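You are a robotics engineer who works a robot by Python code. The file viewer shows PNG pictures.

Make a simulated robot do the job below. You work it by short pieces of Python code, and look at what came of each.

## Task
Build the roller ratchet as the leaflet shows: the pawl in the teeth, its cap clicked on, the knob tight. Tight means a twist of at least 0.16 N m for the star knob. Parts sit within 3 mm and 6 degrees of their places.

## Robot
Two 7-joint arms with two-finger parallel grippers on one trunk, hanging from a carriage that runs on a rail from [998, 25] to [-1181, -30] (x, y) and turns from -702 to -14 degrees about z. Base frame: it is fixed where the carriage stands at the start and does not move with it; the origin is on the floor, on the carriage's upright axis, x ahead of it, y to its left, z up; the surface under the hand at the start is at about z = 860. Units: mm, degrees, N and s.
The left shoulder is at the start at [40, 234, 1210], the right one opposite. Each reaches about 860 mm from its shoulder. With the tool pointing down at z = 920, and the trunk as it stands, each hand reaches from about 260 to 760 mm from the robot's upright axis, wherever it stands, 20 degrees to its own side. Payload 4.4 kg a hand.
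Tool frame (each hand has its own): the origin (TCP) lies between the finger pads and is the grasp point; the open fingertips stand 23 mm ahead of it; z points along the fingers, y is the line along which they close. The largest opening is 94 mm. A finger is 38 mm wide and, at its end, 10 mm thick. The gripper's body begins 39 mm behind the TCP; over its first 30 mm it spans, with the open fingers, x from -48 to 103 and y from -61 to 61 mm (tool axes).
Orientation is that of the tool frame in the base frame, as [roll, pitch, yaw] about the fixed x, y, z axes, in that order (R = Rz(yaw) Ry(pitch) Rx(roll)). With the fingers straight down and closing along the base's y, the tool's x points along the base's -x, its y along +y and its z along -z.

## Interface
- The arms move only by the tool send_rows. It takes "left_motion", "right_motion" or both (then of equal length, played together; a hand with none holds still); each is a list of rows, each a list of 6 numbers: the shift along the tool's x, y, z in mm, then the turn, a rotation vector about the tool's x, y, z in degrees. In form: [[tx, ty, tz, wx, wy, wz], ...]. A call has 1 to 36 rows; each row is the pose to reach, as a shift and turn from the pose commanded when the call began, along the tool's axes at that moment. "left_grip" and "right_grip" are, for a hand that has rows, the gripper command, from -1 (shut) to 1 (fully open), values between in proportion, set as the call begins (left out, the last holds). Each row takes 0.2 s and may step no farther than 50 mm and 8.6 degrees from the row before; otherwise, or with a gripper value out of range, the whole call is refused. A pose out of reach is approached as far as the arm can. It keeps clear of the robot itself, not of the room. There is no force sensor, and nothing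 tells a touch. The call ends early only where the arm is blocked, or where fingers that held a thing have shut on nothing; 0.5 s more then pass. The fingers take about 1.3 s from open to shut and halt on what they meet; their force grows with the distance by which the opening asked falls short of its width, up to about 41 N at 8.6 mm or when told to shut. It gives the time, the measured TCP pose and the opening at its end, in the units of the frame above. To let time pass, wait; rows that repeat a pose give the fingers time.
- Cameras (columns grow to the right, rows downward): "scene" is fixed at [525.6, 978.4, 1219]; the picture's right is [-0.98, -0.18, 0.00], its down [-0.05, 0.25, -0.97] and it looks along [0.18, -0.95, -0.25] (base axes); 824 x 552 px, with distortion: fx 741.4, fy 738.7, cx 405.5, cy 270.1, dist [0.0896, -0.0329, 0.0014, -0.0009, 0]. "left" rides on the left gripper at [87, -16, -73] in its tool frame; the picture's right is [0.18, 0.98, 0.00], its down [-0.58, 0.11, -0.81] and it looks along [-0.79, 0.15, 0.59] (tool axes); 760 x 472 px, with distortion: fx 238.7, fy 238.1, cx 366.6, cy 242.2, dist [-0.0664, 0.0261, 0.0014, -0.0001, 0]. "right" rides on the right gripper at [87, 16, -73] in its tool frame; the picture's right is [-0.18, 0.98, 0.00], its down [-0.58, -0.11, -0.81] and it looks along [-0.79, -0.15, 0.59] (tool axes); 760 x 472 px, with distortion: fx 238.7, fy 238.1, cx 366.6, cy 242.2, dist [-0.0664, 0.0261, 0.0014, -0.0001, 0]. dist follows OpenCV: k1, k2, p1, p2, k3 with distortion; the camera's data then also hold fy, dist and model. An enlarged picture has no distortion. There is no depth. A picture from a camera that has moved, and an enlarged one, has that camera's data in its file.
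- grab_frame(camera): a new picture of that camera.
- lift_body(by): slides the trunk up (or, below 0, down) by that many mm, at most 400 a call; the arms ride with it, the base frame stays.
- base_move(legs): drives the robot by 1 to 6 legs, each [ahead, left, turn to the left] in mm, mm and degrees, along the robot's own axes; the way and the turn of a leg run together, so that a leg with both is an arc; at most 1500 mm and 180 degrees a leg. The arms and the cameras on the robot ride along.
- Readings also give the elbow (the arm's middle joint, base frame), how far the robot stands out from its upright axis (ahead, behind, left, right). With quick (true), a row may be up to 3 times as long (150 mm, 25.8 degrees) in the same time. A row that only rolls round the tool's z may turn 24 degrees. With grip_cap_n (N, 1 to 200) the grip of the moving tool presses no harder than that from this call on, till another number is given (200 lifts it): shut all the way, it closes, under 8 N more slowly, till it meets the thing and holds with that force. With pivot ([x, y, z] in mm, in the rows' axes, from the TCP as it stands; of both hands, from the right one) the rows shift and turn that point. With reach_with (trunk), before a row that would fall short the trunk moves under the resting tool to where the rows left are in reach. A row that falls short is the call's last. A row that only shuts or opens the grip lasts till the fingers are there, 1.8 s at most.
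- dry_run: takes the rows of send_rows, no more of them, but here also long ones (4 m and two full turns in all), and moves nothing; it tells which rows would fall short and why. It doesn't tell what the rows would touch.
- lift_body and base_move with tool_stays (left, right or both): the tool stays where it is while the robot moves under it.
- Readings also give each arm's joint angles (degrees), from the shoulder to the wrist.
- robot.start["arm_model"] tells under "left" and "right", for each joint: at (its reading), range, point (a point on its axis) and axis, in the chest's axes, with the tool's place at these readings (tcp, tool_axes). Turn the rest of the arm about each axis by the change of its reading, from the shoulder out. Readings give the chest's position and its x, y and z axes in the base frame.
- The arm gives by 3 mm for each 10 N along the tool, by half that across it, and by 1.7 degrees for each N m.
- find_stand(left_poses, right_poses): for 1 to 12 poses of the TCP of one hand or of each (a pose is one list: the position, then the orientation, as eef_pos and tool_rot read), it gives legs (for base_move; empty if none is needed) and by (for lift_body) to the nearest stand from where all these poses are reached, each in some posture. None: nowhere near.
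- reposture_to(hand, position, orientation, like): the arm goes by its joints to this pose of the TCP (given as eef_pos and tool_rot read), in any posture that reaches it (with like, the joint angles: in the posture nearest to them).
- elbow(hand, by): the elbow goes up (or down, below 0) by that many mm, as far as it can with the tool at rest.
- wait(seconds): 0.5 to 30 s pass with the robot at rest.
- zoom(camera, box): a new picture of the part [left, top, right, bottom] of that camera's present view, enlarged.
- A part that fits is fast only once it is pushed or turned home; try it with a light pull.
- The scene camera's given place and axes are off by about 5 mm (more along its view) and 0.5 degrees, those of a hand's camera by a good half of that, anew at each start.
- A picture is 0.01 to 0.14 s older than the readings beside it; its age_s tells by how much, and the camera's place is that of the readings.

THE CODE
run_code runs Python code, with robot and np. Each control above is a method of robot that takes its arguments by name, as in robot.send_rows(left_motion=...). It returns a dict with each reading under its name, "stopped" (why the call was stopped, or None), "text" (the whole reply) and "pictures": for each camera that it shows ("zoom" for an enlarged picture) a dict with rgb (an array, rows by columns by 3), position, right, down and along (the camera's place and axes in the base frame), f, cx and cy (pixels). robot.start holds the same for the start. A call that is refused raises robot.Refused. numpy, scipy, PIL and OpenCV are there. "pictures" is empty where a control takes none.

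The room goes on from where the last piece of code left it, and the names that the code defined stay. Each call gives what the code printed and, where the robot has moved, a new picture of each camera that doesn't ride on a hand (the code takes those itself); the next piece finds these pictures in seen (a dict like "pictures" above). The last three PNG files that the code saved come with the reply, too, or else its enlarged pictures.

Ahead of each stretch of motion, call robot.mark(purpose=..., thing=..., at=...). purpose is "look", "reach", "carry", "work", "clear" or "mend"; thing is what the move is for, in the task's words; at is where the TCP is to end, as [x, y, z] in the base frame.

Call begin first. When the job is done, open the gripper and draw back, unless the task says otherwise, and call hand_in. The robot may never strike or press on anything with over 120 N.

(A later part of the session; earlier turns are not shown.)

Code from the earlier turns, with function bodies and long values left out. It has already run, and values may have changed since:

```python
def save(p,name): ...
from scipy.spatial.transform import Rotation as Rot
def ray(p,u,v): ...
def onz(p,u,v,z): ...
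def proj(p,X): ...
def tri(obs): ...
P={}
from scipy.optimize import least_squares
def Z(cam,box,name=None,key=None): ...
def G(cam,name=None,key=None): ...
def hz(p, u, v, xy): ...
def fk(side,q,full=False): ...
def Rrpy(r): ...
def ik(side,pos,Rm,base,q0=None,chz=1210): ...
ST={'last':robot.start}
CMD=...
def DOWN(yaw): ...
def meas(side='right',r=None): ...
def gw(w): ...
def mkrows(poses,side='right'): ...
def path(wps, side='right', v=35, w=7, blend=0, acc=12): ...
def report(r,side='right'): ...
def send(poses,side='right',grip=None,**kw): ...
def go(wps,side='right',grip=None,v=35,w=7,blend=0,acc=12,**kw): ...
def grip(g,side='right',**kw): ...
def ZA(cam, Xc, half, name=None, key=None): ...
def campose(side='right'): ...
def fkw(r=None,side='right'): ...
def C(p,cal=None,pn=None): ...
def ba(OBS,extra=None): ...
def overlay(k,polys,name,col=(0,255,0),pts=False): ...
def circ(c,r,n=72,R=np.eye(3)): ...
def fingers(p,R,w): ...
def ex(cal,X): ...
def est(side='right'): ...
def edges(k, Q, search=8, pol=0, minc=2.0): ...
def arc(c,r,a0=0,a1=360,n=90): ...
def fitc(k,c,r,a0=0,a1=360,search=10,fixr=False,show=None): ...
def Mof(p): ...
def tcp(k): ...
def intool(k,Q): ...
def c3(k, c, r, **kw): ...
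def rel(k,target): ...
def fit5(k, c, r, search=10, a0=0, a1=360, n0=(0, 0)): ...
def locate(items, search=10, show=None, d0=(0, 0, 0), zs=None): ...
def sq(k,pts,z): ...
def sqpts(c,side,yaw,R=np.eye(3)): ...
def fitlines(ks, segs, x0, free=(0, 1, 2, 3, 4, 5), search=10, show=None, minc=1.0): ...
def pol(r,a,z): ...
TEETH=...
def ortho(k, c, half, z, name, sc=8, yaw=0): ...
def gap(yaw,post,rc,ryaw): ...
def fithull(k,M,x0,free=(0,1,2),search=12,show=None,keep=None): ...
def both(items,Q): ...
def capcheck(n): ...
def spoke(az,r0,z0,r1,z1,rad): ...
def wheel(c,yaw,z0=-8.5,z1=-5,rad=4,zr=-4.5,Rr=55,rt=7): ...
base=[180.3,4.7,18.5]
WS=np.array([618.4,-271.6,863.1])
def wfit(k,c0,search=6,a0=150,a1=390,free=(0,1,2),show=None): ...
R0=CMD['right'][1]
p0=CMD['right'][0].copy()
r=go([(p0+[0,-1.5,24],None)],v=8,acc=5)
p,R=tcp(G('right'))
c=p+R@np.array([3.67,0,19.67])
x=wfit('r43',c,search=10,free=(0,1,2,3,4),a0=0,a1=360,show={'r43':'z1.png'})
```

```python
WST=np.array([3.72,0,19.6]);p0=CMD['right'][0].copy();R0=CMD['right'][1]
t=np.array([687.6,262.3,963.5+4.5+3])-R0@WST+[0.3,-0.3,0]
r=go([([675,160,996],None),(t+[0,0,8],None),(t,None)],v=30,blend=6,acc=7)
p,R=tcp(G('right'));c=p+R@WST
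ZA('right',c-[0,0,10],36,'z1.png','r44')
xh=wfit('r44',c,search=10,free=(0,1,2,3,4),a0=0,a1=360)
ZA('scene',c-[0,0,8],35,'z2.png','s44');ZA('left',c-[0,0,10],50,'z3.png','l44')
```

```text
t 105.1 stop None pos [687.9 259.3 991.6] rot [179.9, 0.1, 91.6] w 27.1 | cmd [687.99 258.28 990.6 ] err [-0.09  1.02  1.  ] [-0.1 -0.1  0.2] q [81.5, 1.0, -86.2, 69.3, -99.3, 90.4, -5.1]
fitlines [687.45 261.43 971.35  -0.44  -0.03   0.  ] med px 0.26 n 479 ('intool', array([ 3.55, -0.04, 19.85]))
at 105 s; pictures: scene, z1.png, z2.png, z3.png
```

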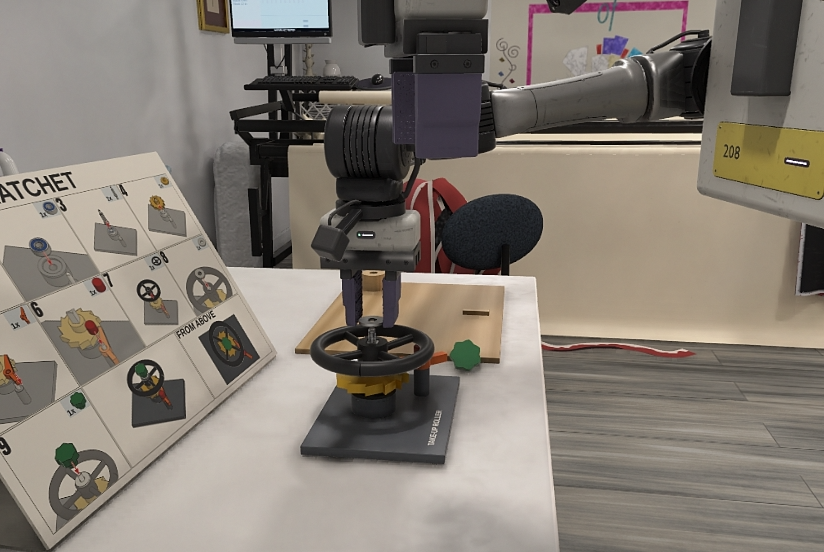

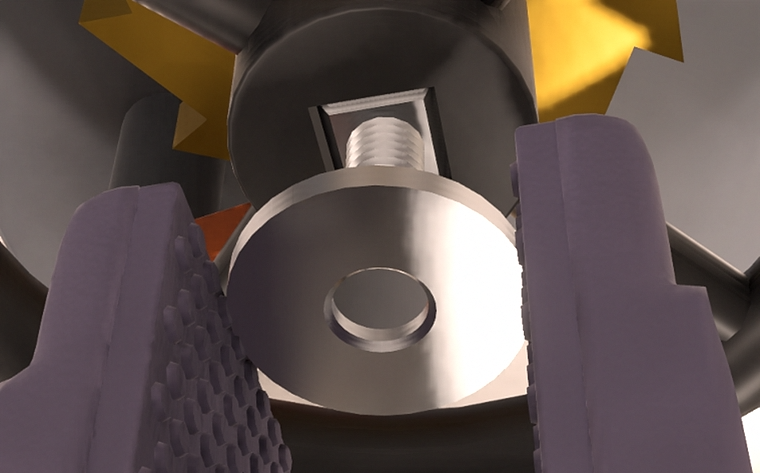

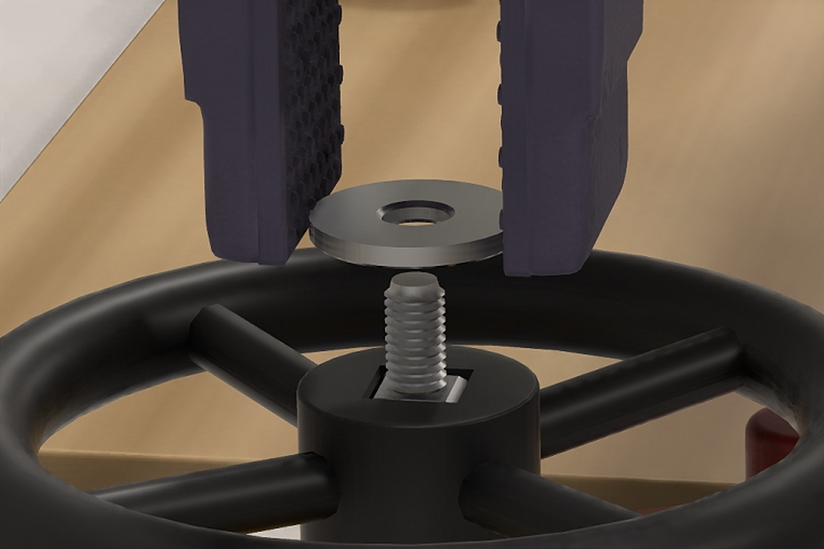

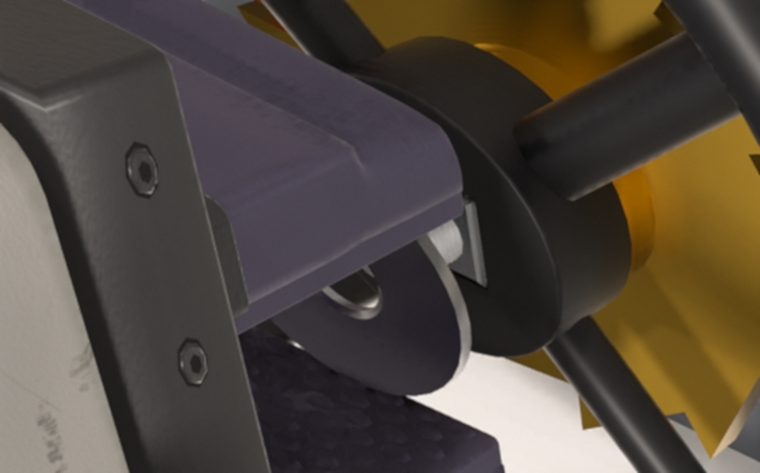

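```python
pp=C('r44');Q=np.array([onz(pp,u_,v_,948.5) for u_,v_ in[(309,107),(433,86)]]);dq=Q[1]-Q[0];print(np.linalg.norm(dq),np.degrees(np.arctan2(dq[1],dq[0])));hc=Q.mean(0)-pol(6.35,91.7,0);print(hc)
a=fitlines('r44',[([6.35,6.35,0],[-6.35,6.35,0]),([6.35,6.35,0],[6.35,-4,0]),([-6.35,6.35,0],[-6.35,-2,0])]+[(pol(15.56,a,0),pol(15.56,a+10,0)) for a in range(0,180,10)],[*hc,0,0,1.7],free=(0,1,5),search=3)
tb=onz(pp,385,152,948.3);overlay('r44',[arc(tb,4),arc(a[:3],15.56),sqpts(a[:3],12.7,a[5])],'z1.png');print('thread base',tb)
xs=wfit('s44',xh,search=10,free=(0,2),a0=0,a1=360)
ts=fitc('s44',onz(C('s44'),413.5,280,963.5),2.9,search=4)[0]
hs=fitc('s44',[687.3,262.3,948.7],15.56,search=6,fixr=True)[0]
print('hub-washer',both([('r44',a[:3]-xh[:3]),('s44',hs-xs[:3])],np.array([687,262,960])),a[:3]-xh[:3],hs-xs[:3],'tip',ts-xs[:3])
```

```text
12.452792106572234 1.8271726240448947
[687.71 262.12 948.5 ]
fitlines [687.35 262.22 948.5    0.     0.    -2.04] med px 0.80 n 166 ('intool', array([ 4.39, -0.12, 42.7 ]))
thread base [687.79 261.75 948.3 ]
fitlines [687.39 261.43 972.     0.     0.     0.  ] med px 0.24 n 430 
s44 c [687.29 263.42 963.5 ] r 2.99 n 90 med 0.00 px [413.87 278.71]
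s44 c [687.11 262.89 948.7 ] r 15.56 n 89 med 0.16 px [417.98 383.79]
hub-washer (array([ -0.12,   0.2 , -23.68]), array([0.03])) [ -0.1    0.79 -22.85] [ -0.28   1.45 -23.3 ] tip [-0.1   1.98 -8.5 ]
at 105 s; pictures: z1.png
```

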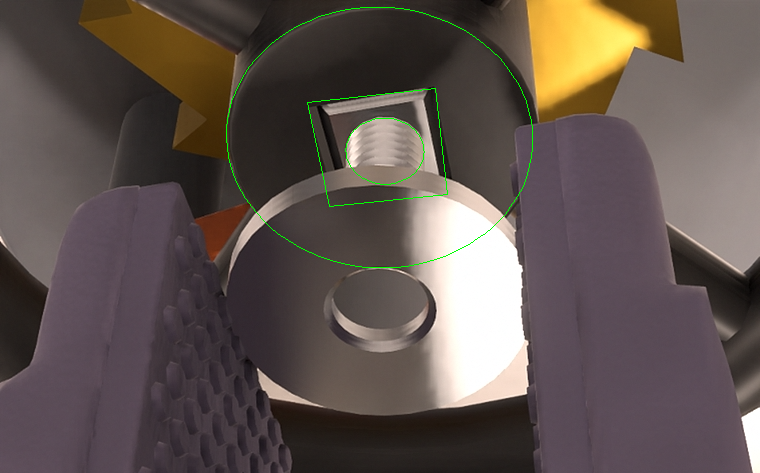

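```python
p0=CMD['right'][0].copy(); pc=p0+[0.25,-0.2,0]
r=go([(pc+[0,0,-4],None,3),(pc+[0,0,-9.5],None,1.6)])
p,R=tcp(G('right'));c=p+R@WST
ZA('right',c-[0,0,5],36,'z1.png','r45')
x=wfit('r45',c,search=10,free=(0,1,2,3,4),a0=0,a1=360); ti=intool('r45',x[:3])
if abs(ti[2]-19.7)<0.8 and abs(x[3])<3:
    r=go([(pc+[0,0,-20.2],None)],v=3)
    ZA('right',c-[0,0,12],36,'z1.png','r46')
ZA('scene',[687,263,958],35,'z2.png','s46')
```

```text
t 106.5 stop None pos [686.6 259.9 983.1] rot [179.9, 0.1, 91.6] w 27.1 | cmd [688.24 258.08 981.1 ] err [-1.64  1.82  2.  ] [-0.1 -0.1  0.2] q [80.8, 0.9, -86.6, 68.9, -99.8, 89.7, -5.3]
fitlines [687.88 261.82 963.91  -0.22   0.08   0.  ] med px 0.25 n 479 ('intool', array([ 3.67, -0.03, 19.73]))
t 107.6 stop None pos [686.3 259.3 971.1] rot [179.9, 0.1, 91.6] w 27.1 | cmd [688.24 258.08 970.4 ] err [-1.94  1.22  0.7 ] [-0.1 -0.1  0.2] q [80.0, 0.9, -87.2, 68.7, -100.4, 88.8, -5.5]
at 108 s; pictures: scene, z1.png, z2.png
```

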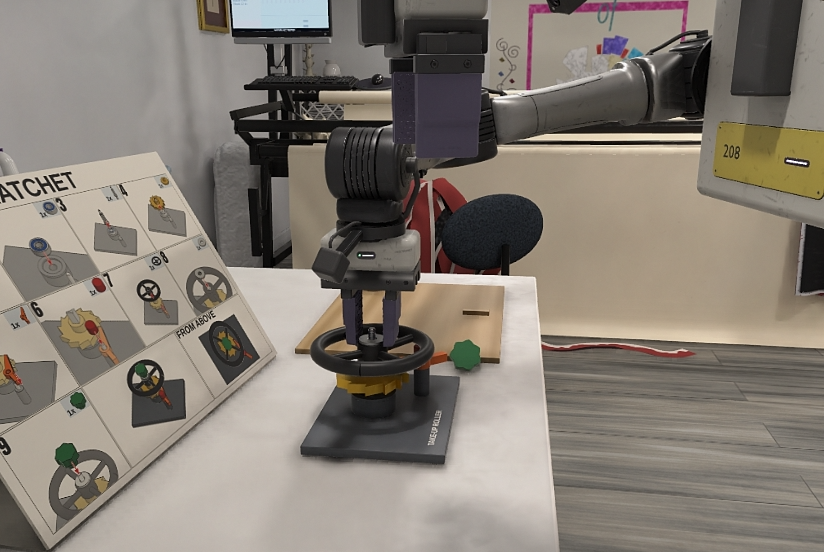

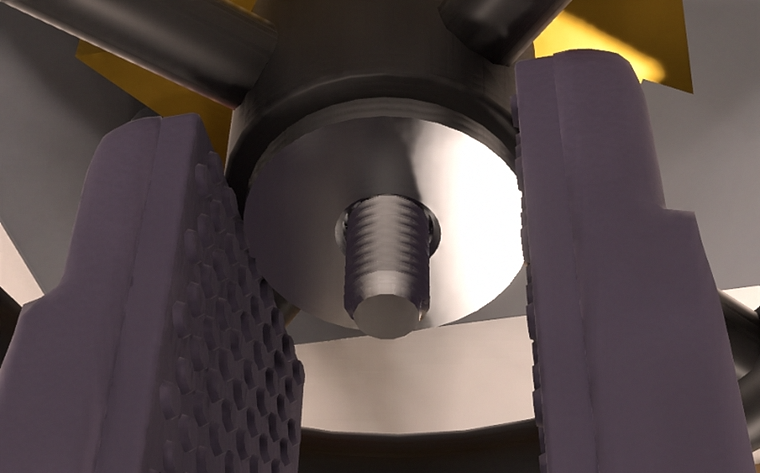

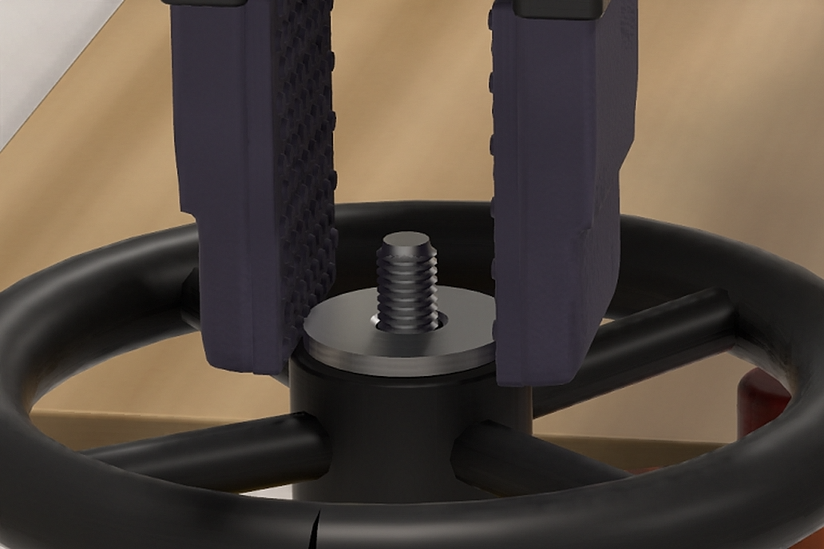

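```python
def kpts(x,idx,rad,z=0):
    Rk=Rot.from_rotvec(x[3:6]).as_matrix()
    return np.array([x[:3]+Rk@pol(rad,-360/7*i,z) for i in idx])
sT=[(444,102),(566,195),(569,343),(447,435),(299,402),(232,268)];sV=[(498,155),(556,269),(504,383),(378,409),(274,331),(274,206)]
rT=[(418,78),(531,204),(539,347),(459,430),(327,407),(229,261),(264,94)];rV=[(472,153),(526,276),(493,381),(397,410),(289,334),(258,187),(349,98)]
cs_,cr_=C('s26k'),C('r26k');best=None
zk=np.array([0,.87,.5]);xk=np.array([0,-.5,.87]);R00=Rot.from_matrix(np.array([xk,np.cross(zk,xk),zk]).T)
for o in range(7):
    def f(x):
        d=x[9:12]
        return np.r_[((proj(cs_,kpts(x,range(6),x[6]))-sT)).ravel(),(proj(cs_,kpts(x,np.arange(6)+.5,x[7]))-sV).ravel(),
          (proj(cr_,d+kpts(x,np.arange(7)+o,x[6]))-rT).ravel(),(proj(cr_,d+kpts(x,np.arange(7)+o+.5,x[7]))-rV).ravel(),
          (proj(cr_,d+kpts(x,np.array([6,5])+o,x[6],-x[8]))-[(202,58),(167,222)]).ravel(),d*1.5]
    s=least_squares(f,np.r_[600,115,882,R00.as_rotvec(),20,17,12,0,0,0])
    if best is None or s.cost<best.cost: best=s;bo=o
K=best.x;RK=Rot.from_rotvec(K[3:6]).as_matrix()
print(bo,best.cost,K,'\n',RK,'elev',np.degrees(np.arcsin(RK[2,2])),'az',np.degrees(np.arctan2(RK[1,2],RK[0,2])))
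print(kpts(K,range(7),K[6]),kpts(K,range(7),K[6],-K[8]))
def knob(c,Rk,hr=10,hl=24):
    o=[]
    for z in(0,-K[8]): o.append(np.array([c+Rk@pol(K[6+i%2],360/14*i,z) for i in range(15)]))
    for z in(-K[8],-hl): o.append(circ(c+Rk@[0,0,z],hr,R=Rk))
    return o
overlay('r1k',knob(K[:3],RK),'z1.png',col=(255,0,0));overlay('r_be',knob(K[:3],RK),'z2.png',col=(255,0,0));overlay('r26k',knob(K[:3]+K[9:12],RK),'z3.png',col=(255,0,0))
```

```text
2 23.708745641572275 [602.18 114.02 882.11  -0.6   -0.87  -1.52  19.92  16.79  11.58  -0.54
  -0.13   0.53] 
 [[-0.14  0.98 -0.11]
 [-0.59  0.01  0.81]
 [ 0.79  0.18  0.58]] elev 35.582774394573676 az 98.05779046110682
[[599.39 102.21 897.91]
 [585.13 106.52 889.15]
 [583.7  116.47 875.1 ]
 [596.2  124.58 866.32]
 [613.2  124.74 869.44]
 [621.9  116.82 882.1 ]
 [615.76 106.8  894.77]] [[600.72  92.88 891.17]
 [586.45  97.19 882.41]
 [585.03 107.15 868.36]
 [597.52 115.26 859.58]
 [614.52 115.41 862.7 ]
 [623.22 107.49 875.36]
 [617.08  97.47 888.03]]
at 108 s; pictures: z1.png, z2.png, z3.png
```

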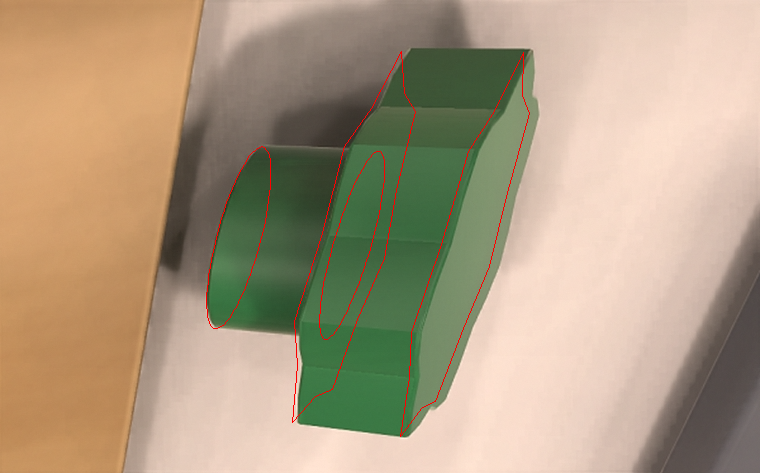

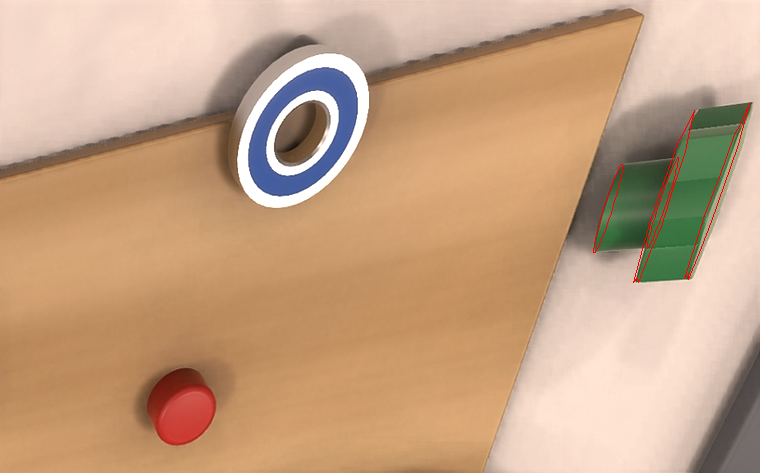

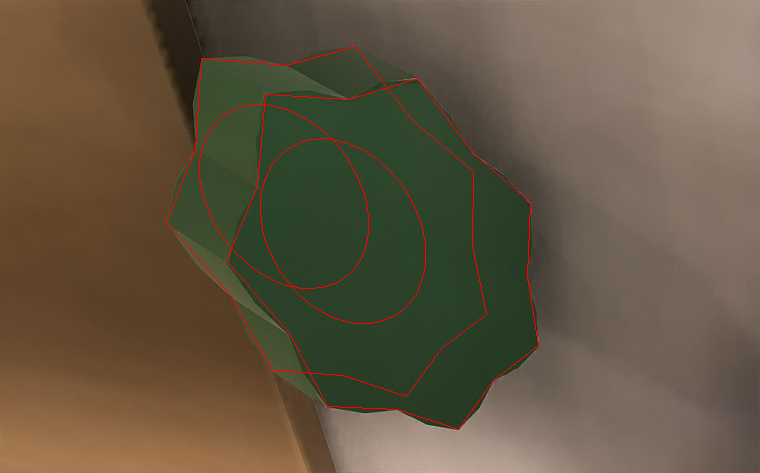

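```python
Z('scene',[295,185,435,285],'z1.png','s47')
p,R=tcp('r46')
def box(p,R,lo,hi):
    o=[]
    for ax in range(3):
        for a in(0,1):
            for b in(0,1):
                q=np.zeros((2,3));i,j=[k for k in range(3) if k!=ax];q[:,ax]=[lo[ax],hi[ax]];q[:,i]=(lo,hi)[a][i];q[:,j]=(lo,hi)[b][j];o.append(p+q@R.T)
    return o
overlay('s47',box(p,R,[78,2,-92],[110,33,-60]),'z1.png')
P['s_old']=dict(robot.start['pictures']['scene'],cam='scene',pid=0)
pl,Rl=meas('left',robot.start)
nk=RK[:,2];az=98.06
Rg=DOWN(az);hc=K[:3]-6*nk+[0,0.3,0];KT=np.array([-7,-1.0,10.9]);tg=hc-Rg@KT;print(tg,Rg[:,1])
Rup=Rot.from_rotvec(np.cross(nk,[0,0,1])/np.linalg.norm(np.cross(nk,[0,0,1]))*np.arccos(nk[2])).as_matrix()@Rg
tp=np.array([687.5,262.5,963.5+5+18])-Rup@KT
print(tp,Rot.from_matrix(Rup).as_euler('xyz',degrees=True))
print(robot.dry_run(right_motion=mkrows([(tg+[0,0,100],Rg),(tg,Rg),(tg+[0,0,70],Rg),(tp,Rup)]))['text'])
print(ik('right',tp,Rup,base,q0=ST['last']['right_joint angles']))
for cx in([110,33],[110,2],[78,33]): print(np.linalg.norm((tg+Rg@[*cx,-60])[:2]-[687.5,262.5]),tg+Rg@[*cx,-60])
```

```text
[602.88 116.56 889.52] [0.99 0.14 0.  ]
[689.16 257.9  998.54] [180.   -54.42  98.06]
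every row is in reach
(array([  91.81,   18.42, -111.93,   88.94,  -58.9 ,   16.66,  -33.55]), np.float64(4.921705174675082e-05), array([ 667.19, -175.2 , 1209.87]))
74.75860249339023 [620.13 230.1  949.52]
104.72518778395165 [589.43 225.75 949.52]
89.78504859681715 [624.61 198.42 949.52]
at 108 s; pictures: scene, z1.png
```

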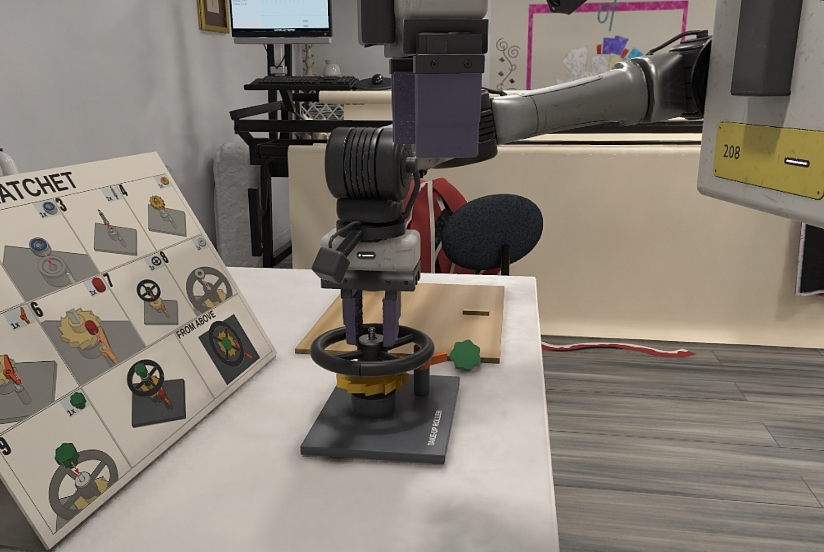

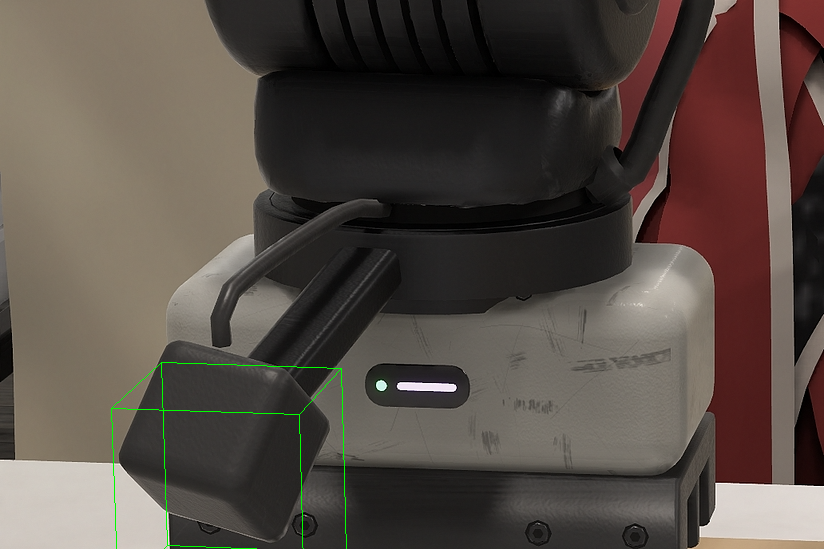

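```python
p0=CMD['right'][0].copy(); R0=CMD['right'][1]
robot.mark(purpose='clear',thing='washer',at=[688,258,1000])
r=grip(gw(56),grip_cap_n=200)
robot.mark(purpose='reach',thing='star knob',at=[float(v) for v in tg])
r=go([(p0+[0,0,30],None),([tg[0]+4,tg[1]+6,995],Rg),([tg[0],tg[1],925],None)],v=30,blend=7,acc=10)
ZA('right',hc,40,'z1.png','r48');print(tcp('r48')[0])
ZA('scene',[687,263,950],40,'z2.png','s48');ZA('left',[684,255,945],70,'z3.png','l48')
```

```text
t 108.5 stop None pos [687.8 259.5 969.5] rot [179.9, 0.1, 91.6] w 56.0 | cmd [688.24 258.08 970.4 ] err [-0.44  1.42 -0.9 ] [-0.1 -0.1  0.2] q [79.9, 0.9, -87.2, 68.6, -100.4, 88.7, -5.5]
t 111.3 stop None pos [602.2 117.  923.9] rot [179.8, -0.3, 98.3] w 56.0 | cmd [602.88 116.56 925.  ] err [-0.68  0.44 -1.1 ] [ 0.33 -0.16  0.24] q [73.8, 22.7, -91.3, 108.3, -106.8, 87.4, 6.3]
[600.82 116.93 924.66]
at 111 s; pictures: scene, z1.png, z2.png, z3.png
```

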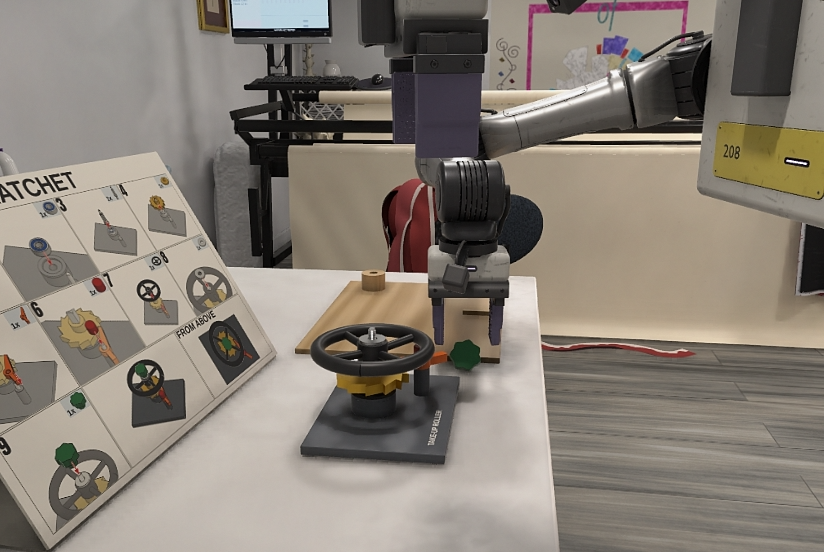

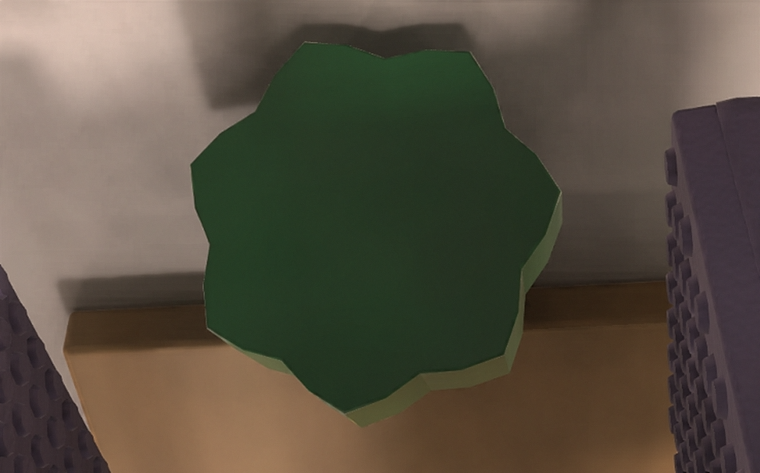

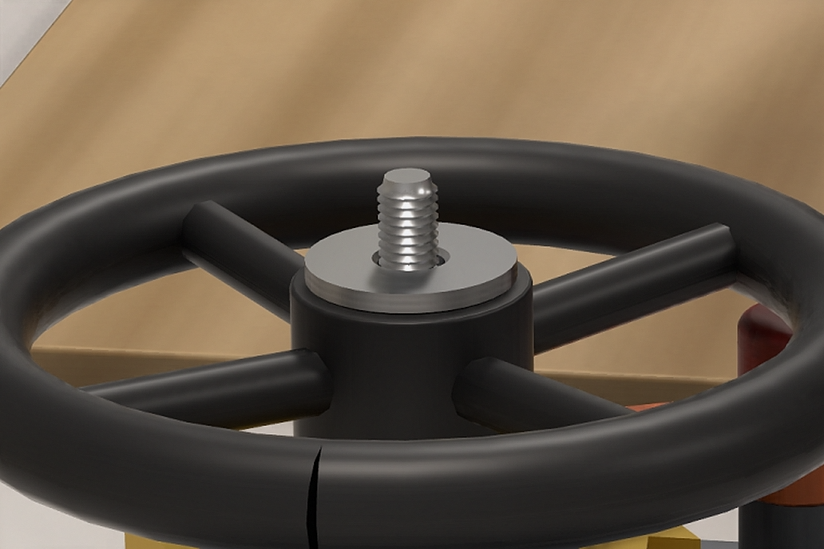

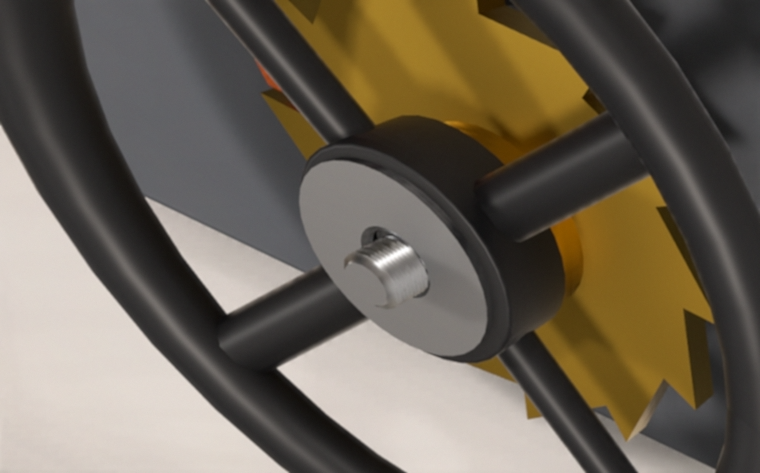

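```python
def kseg(rm=18.9,z=0):
    rr=[20,rm,16.8,rm];return [(pol(rr[i%4],360/28*i,z),pol(rr[(i+1)%4],360/28*(i+1),z)) for i in range(28)]
def toX(c,Rk):
    n=Rk[:,2];ax=np.cross([0,0,1],n);ax=ax/max(np.linalg.norm(ax),1e-9)*np.arccos(np.clip(n[2],-1,1));Rt=Rot.from_rotvec(ax)
    yaw=np.degrees((Rt.inv()*Rot.from_matrix(Rk)).as_rotvec()[2]);return np.r_[c,np.degrees(ax[:2]),yaw]
def toR(x): return (Rot.from_rotvec(np.radians([x[3],x[4],0]))*Rot.from_euler('z',x[5],degrees=True)).as_matrix()
for rm in(18.7,18.9,19.1): x=fitlines('r48',kseg(rm),toX(K[:3],RK),free=(0,1,2,5),search=16)
KS=kseg(18.9)
x=fitlines('r48',KS,x,search=4,show={'r48':'z2.png'});print(toR(x)[:,2],nk)
x=fitlines('r48',KS,toX(x[:3],RK),free=(0,1,2,5),search=4)
hc=x[:3]-6*nk
t=rel('r48',hc-Rg@KT);print(t)
r=go([(t,None)],v=12)
ZA('right',hc,45,'z1.png','r49');print(tcp('r49')[0])
x=fitlines('r49',KS,x,free=(0,1,2),search=20,show={'r49':'z1.png'});print(intool('r49',x[:3]-6*nk))
```

```text
fitlines [601.58 114.01 881.35 -53.88  -7.63 -94.79] med px 0.50 n 224 ('intool', array([-3.16,  0.23, 43.3 ]))
fitlines [601.56 113.52 880.74 -53.88  -7.63 -94.82] med px 0.76 n 224 ('intool', array([-3.64,  0.14, 43.91]))
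fitlines [601.55 113.05 880.13 -53.88  -7.63 -94.86] med px 1.07 n 224 ('intool', array([-4.11,  0.05, 44.52]))
fitlines [601.57 113.5  880.72 -53.7   -7.51 -94.89] med px 0.79 n 224 ('intool', array([-3.66,  0.14, 43.93]))
[-0.11  0.8   0.58] [-0.11  0.81  0.58]
fitlines [601.57 113.54 880.75 -53.88  -7.63 -94.83] med px 0.76 n 224 ('intool', array([-3.63,  0.14, 43.89]))
[604.32 115.41 888.5 ]
t 112.6 stop None pos [604.7 115.8 887.3] rot [179.8, -0.4, 98.3] w 56.0 | cmd [604.32 115.41 888.5 ] err [ 0.38  0.39 -1.2 ] [ 0.42 -0.14  0.24] q [70.8, 22.5, -93.3, 105.6, -110.2, 84.4, 4.7]
[603.99 115.55 887.64]
fitlines [601.6  113.17 881.2  -53.88  -7.63 -94.83] med px 0.74 n 224 ('intool', array([-2.03, -2.74,  6.42]))
[-6.92 -2.78  9.89]
at 113 s; pictures: scene, z2.png, z1.png
```

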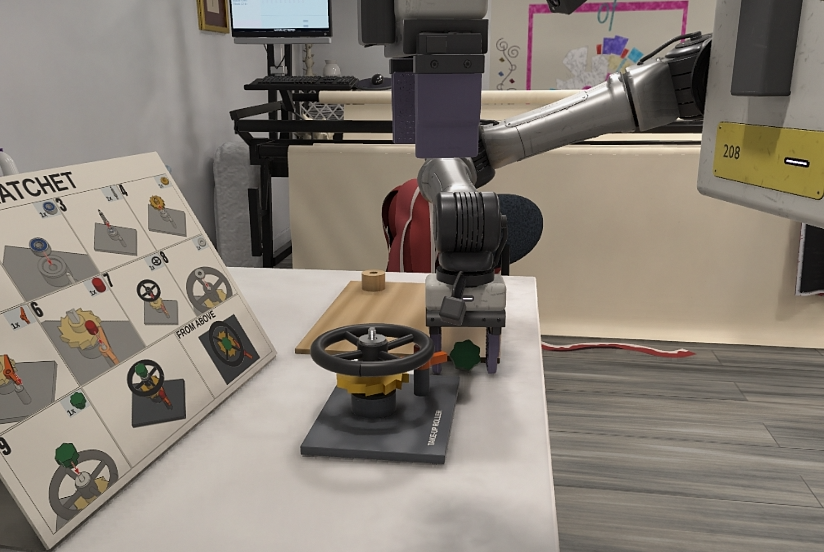

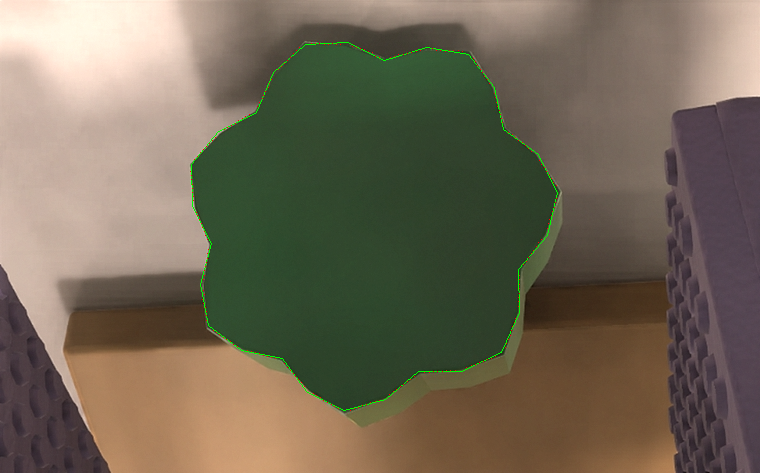

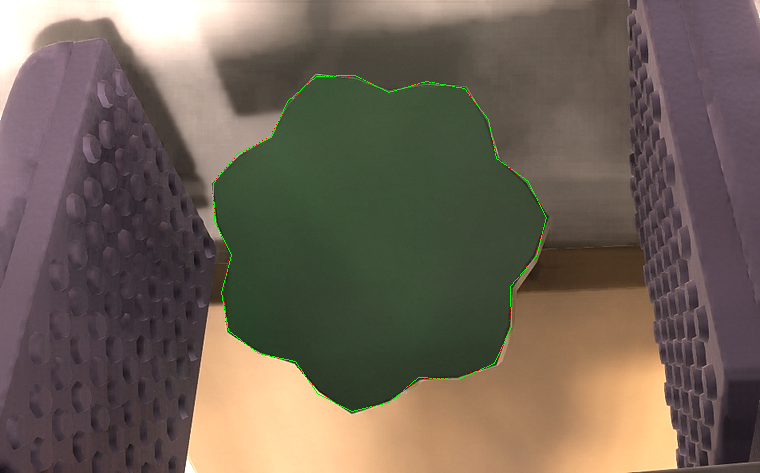

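```python
def kseg(rm=18.6,rv=16.8,z=0):
    rr=[20,rm,rv,rm];return [(pol(rr[i%4],360/28*i,z),pol(rr[(i+1)%4],360/28*(i+1),z)) for i in range(28)]
for rm,rv in((18.4,16.8),(18.5,16.8),(18.6,16.8),(18.7,16.8)): xx=fitlines('r49',kseg(rm,rv),x,free=(0,1,2,5),search=5)
p0=CMD['right'][0].copy();R0=CMD['right'][1]
r=send([(p0+R0@[0,-1.5,0],R0)],grip=-1,grip_cap_n=20)
if r['right_gripper_width']>38: r=grip(-1)
ZA('right',hc,45,'z1.png','r50');print(tcp('r50')[0])
KS=kseg(18.55)
x=fitlines('r50',KS,x,free=(0,1,2,5),search=20);x=fitlines('r50',KS,x,search=4,show={'r50':'z1.png'})
ZA('scene',hc,45,'z2.png','s50')
```

```text
fitlines [601.69 114.31 882.2  -53.88  -7.63 -94.76] med px 0.25 n 224 ('intool', array([-0.91, -2.48,  5.42]))
fitlines [601.67 114.07 882.   -53.88  -7.63 -94.73] med px 0.25 n 224 ('intool', array([-1.14, -2.53,  5.62]))
fitlines [601.65 113.82 881.79 -53.88  -7.63 -94.72] med px 0.28 n 224 ('intool', array([-1.39, -2.59,  5.84]))
fitlines [601.64 113.61 881.6  -53.88  -7.63 -94.74] med px 0.51 n 224 ('intool', array([-1.59, -2.64,  6.02]))
t 113.8 stop None pos [604.3 114.6 888.2] rot [179.8, -0.3, 98.3] w 37.0 | cmd [602.83 115.2  888.5 ] err [ 1.47 -0.6  -0.3 ] [ 0.33 -0.16  0.24] q [70.8, 22.4, -93.4, 105.8, -110.3, 84.6, 4.9]
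[604.2  114.89 887.03]
fitlines [604.44 113.93 881.88 -53.88  -7.63 -92.05] med px 0.44 n 224 ('intool', array([-0.99,  0.08,  5.14]))
fitlines [604.49 113.53 881.65 -52.86  -5.63 -93.  ] med px 0.26 n 224 ('intool', array([-1.39,  0.07,  5.37]))
at 114 s; pictures: scene, z1.png, z2.png
```

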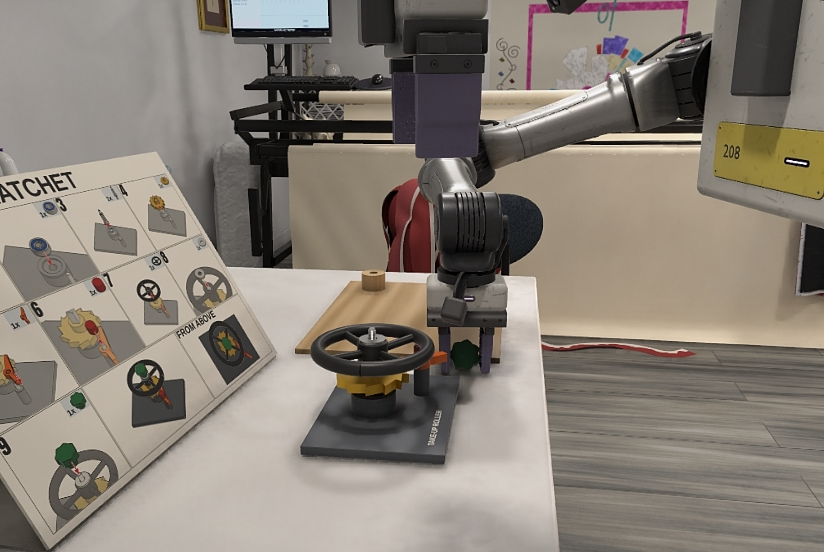

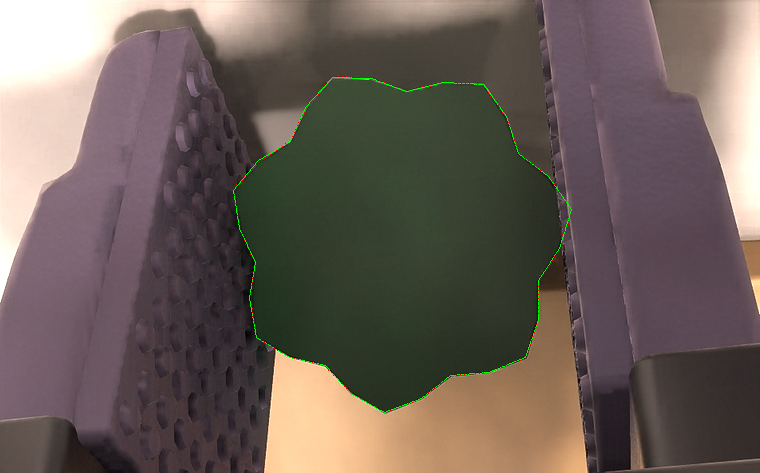

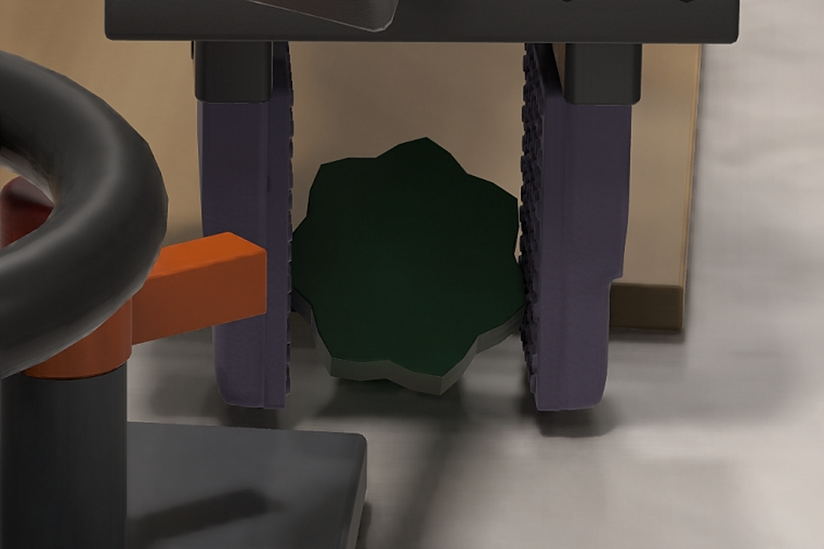

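```python
KS=kseg(18.5)
p,R=tcp('r50');x=fitlines('r50',KS,x,search=4);KP=intool('r50',x[:3]);KR=R.T@toR(x);print(KP,KR[:,2])
p0=CMD['right'][0].copy()
Rup=Rrpy([180,-54.0,98.06])
TIP=np.array([687.6,262.5,963.6])
t=TIP+[0,0,7+24]-Rup@KP
robot.mark(purpose='carry',thing='star knob',at=[float(t[0]),float(t[1]),float(t[2]-15)])
Rmid=Rrpy([180,-35,98.06])
ps=path([(p0+[0,0,35],None),([630,150,1003],Rmid),(t+[0,0,10],Rup),(t,None)],v=24,w=5.5,blend=8,acc=8)
print(len(ps),robot.dry_run(right_motion=mkrows(ps))['text'])
r=send(ps)
p,R=tcp(G('right','z3.png','r51g'));c=p+R@KP
ZA('right',c,60,'z1.png','r51');x=fitlines('r51',KS,toX(c,R@KR),search=10);print(toR(x)[:,2])
ZA('scene',[687,263,972],40,'z2.png','s51');ZA('left',[687,262,975],60,'z3.png','l51')
```

```text
fitlines [604.51 113.6  881.72 -52.98  -5.21 -93.22] med px 0.25 n 224 ('intool', array([-1.32,  0.1 ,  5.3 ]))
[-1.32  0.1   5.3 ] [ 0.8   0.04 -0.6 ]
16 every row is in reach
t 117.3 stop None pos [687.8 259.3 999.1] rot [180.0, -54.0, 98.0] w 36.9 | cmd [687.99 259.01 998.79] err [-0.19  0.29  0.31] [-0.    0.   -0.06] q [63.8, 18.9, -70.9, 89.2, -98.1, 47.0, -21.0]
fitlines [686.72 262.27 993.42   0.35   0.99 -92.41] med px 0.27 n 224 ('intool', array([-2.12, -0.23,  6.05]))
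[ 0.02 -0.01  1.  ]
at 117 s; pictures: scene, z1.png, z2.png, z3.png
```

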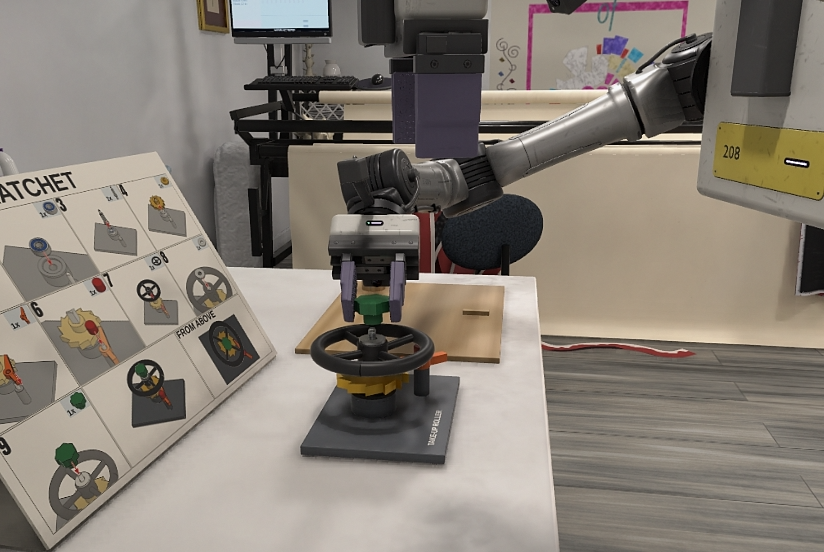

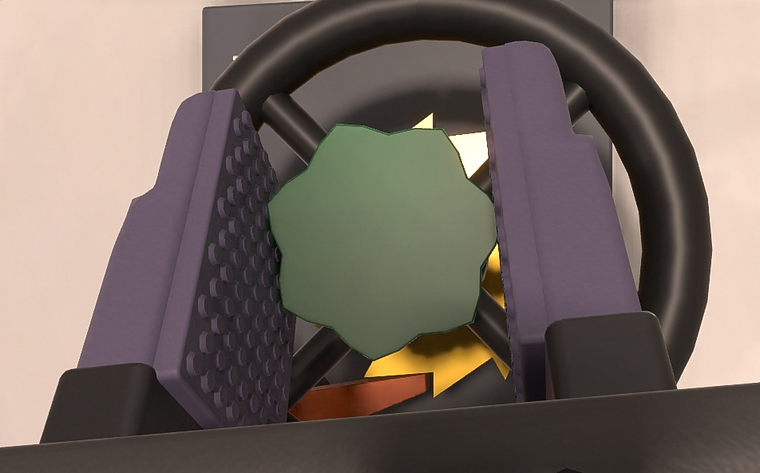

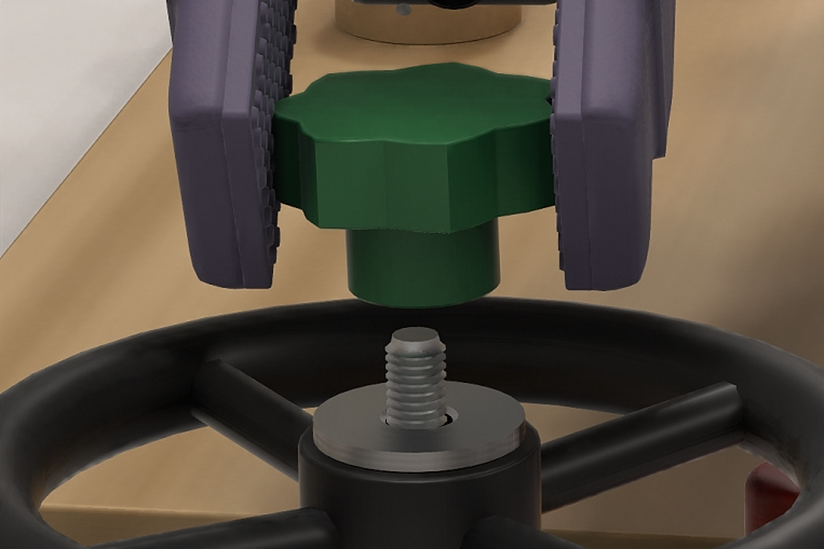

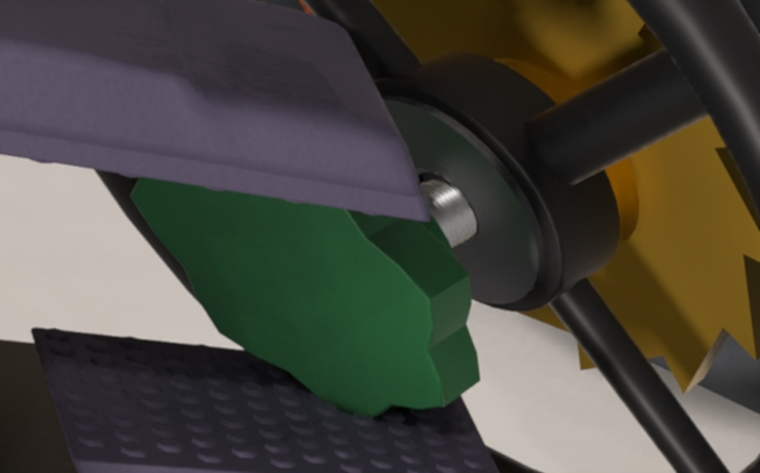

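```python
xh=x.copy()
def vis_edges(x,k):
    Rk=toR(x);v=Rk.T@(C(k)['position']-x[:3]);a0=np.degrees(np.arctan2(v[1],v[0]))
    near=lambda a,w:abs((a-a0+180)%360-180)<w
    o=[(pol(20,a,0),pol(20,a,-12)) for a in np.arange(7)*360/7 if near(a,55)]
    o+=[s for i,s in enumerate(kseg(18.5,16.8,-12)) if near((i+.5)*360/28,55)]
    hub=[(pol(10,a0+a,-24),pol(10,a0+a+15,-24)) for a in range(-75,75,15)]+[(pol(10,a0+s*90,-18),pol(10,a0+s*90,-24)) for s in(1,-1)]
    return o,hub
o,hub=vis_edges(xh,'s51')
xs=fitlines('s51',KS+o+hub,xh,free=(0,2,3,4,5),search=8,show={'s51':'z1.png'})
o,_=vis_edges(xh,'l51')
xl=fitlines('l51',KS+o,np.r_[xh[:3]+[1.7,-.5,0],xs[3:]],free=(0,1),search=14,show={'l51':'z2.png'})
ts=fitc('s51',onz(C('s51'),415.5,335,963.6),3,search=4,fixr=True)[0]
ws=wfit('s48',[687.3,262.8,951.7],search=8,free=(0,2),a0=0,a1=360)
wl=wfit('l48',onz(C('l48'),394,256,951.7),search=8,free=(0,1),a0=0,a1=360)
tl=fitc('l48',onz(C('l48'),367,285,963.6),3,search=5,fixr=True,show='z3.png')[0]
print('tip - knob top',both([('s51',ts-xs[:3]),('l51',tl-xl[:3])],TIP),'washer - knob top',both([('s51',ws[:3]-xs[:3]),('l51',wl[:3]-xl[:3])],TIP))
xr=fitlines('r51',TEETH,[687.9,262.8,926.3,0,0,1.8],free=(0,1,5),search=8);print(xr[:3]-xh[:3],toR(xs)[:,2])
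```

```text
fitlines [686.52 262.27 994.29  -1.23   0.62 -92.6 ] med px 0.55 n 277 
fitlines [689.87 260.44 993.42  -1.23   0.62 -92.6 ] med px 1.06 n 225 
s51 c [687.14 263.57 963.6 ] r 3.00 n 90 med 0.00 px [414.73 333.87]
fitlines [686.99 262.8  952.     0.     0.     0.  ] med px 0.24 n 480 
fitlines [689.16 261.04 951.7    0.     0.     0.  ] med px 0.96 n 480 
l48 c [689.08 261.93 963.6 ] r 3.00 n 61 med 0.05 px [365.29 283.82]
tip - knob top (array([  0.38,   0.73, -31.08]), array([0.34])) washer - knob top (array([  0.24,   0.03, -42.64]), array([0.29]))
fitlines [688.1  263.07 926.3    0.     0.     1.88] med px 0.23 n 92 ('intool', array([-56.08,   1.19,  45.98]))
[  1.39   0.8  -67.12] [0.01 0.02 1.  ]
at 117 s; pictures: z1.png, z2.png, z3.png
```

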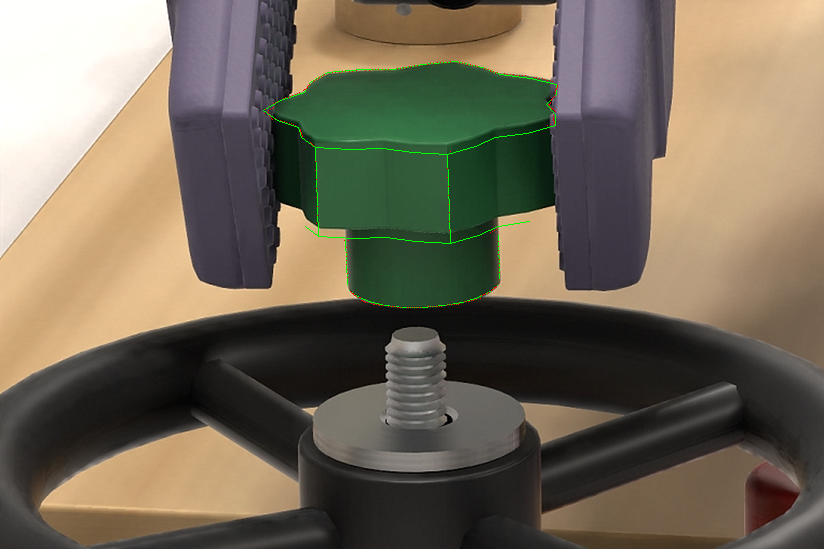

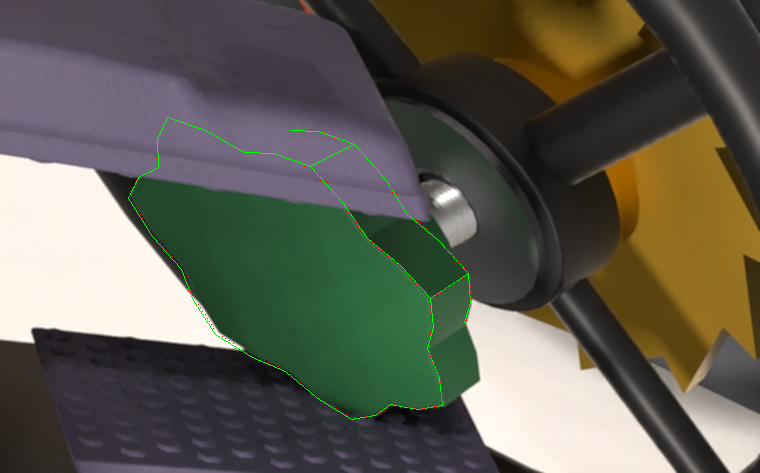

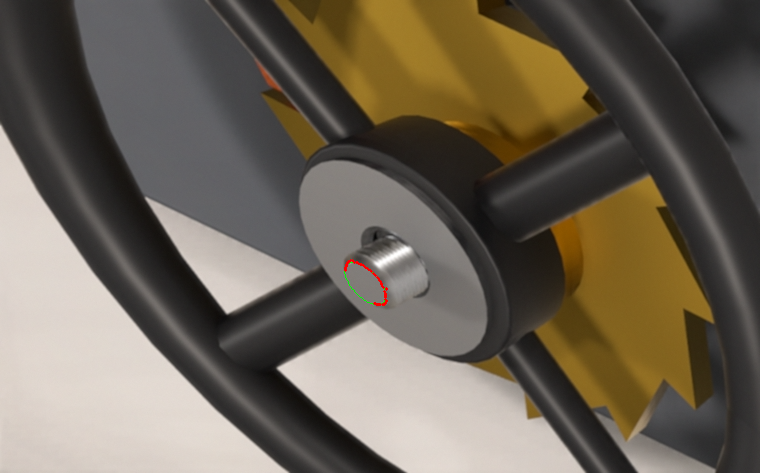

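```python
o,hub=vis_edges(xh,'s51')
x0=xs.copy();x0[3]=2;x0[2]+=0.6
xs=fitlines('s51',KS+o,x0,free=(0,2,3,4,5),search=5,minc=0.5)
xs2=fitlines('s51',hub,xs,free=(0,2),search=8)
fitlines('s51',KS+o+hub,xs,free=(0,),search=3,show={'s51':'z1.png'})
o,_=vis_edges(xh,'l51')
xl=fitlines('l51',KS+o,np.r_[xl[:3],xs[3:]],free=(0,1),search=6)
print('tip - knob top',both([('s51',ts-xs[:3]),('l51',tl-xl[:3])],TIP),toR(xs)[:,2])
```

```text
fitlines [686.5  262.27 994.97   0.9    1.45 -92.84] med px 0.58 n 304 
fitlines [686.62 262.27 994.18   0.9    1.45 -92.84] med px 0.27 n 96 
fitlines [686.52 262.27 994.97   0.9    1.45 -92.84] med px 0.75 n 372 
fitlines [689.67 260.5  993.42   0.9    1.45 -92.84] med px 0.97 n 217 
tip - knob top (array([  0.7 ,   0.35, -31.78]), array([0.06])) [ 0.03 -0.02  1.  ]
at 117 s; pictures: z1.png
```

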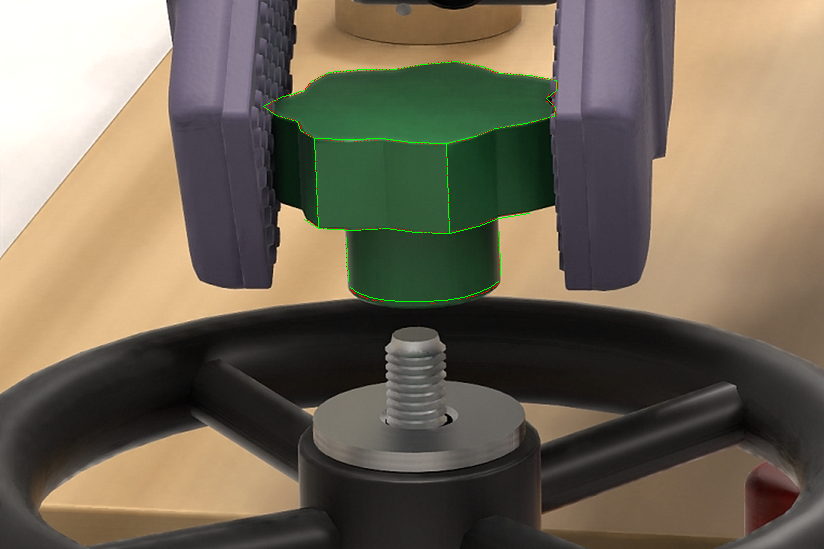

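```python
p,R=tcp('r51');KP=intool('r51',xh[:3]);KN=R.T@np.array([0.02,-0.01,1]);KB=KP-24.6*KN
p0,R0=CMD['right'];pb=p0+R0@KB
R1=Rot.from_rotvec(np.radians([-0.55,-1.1,0])).as_matrix()@R0
pb1=pb+[1.15,0.25,0]
r=go([(pb1+[0,0,-5]-R1@KB,R1,2.5),(pb1+[0,0,-11]-R1@KB,R1,1.6)])
def kcheck(n,z,yaw=None):
    global xs
    ZA('scene',[687,263,968],40,'z2.png','s%d'%n)
    x0=np.r_[687.3,262.6,z,0,0,xs[5] if yaw is None else yaw];o,hub=vis_edges(x0,'s%d'%n)
    xs=fitlines('s%d'%n,KS+o,x0,free=(0,2),search=16,minc=0.7)
    xs=fitlines('s%d'%n,KS+o,xs,free=(0,2,3,4,5),search=4,minc=0.5,show={'s%d'%n:'z1.png'})
kcheck(52,995-(999.1-meas()[0][2]))
```

```text
t 118.8 stop None pos [687.6 260.9 989.6] rot [178.6, -53.2, 99.2] w 36.9 | cmd [688.57 259.55 987.84] err [-0.97  1.35  1.76] [-0.12  0.16  0.01] q [63.5, 18.6, -71.7, 88.7, -99.4, 46.7, -21.2]
fitlines [686.79 262.6  984.88   0.     0.   -92.84] med px 0.77 n 304 
fitlines [686.85 262.6  984.93   0.19   0.48 -92.75] med px 0.68 n 304
at 119 s; pictures: scene, z2.png, z1.png
```

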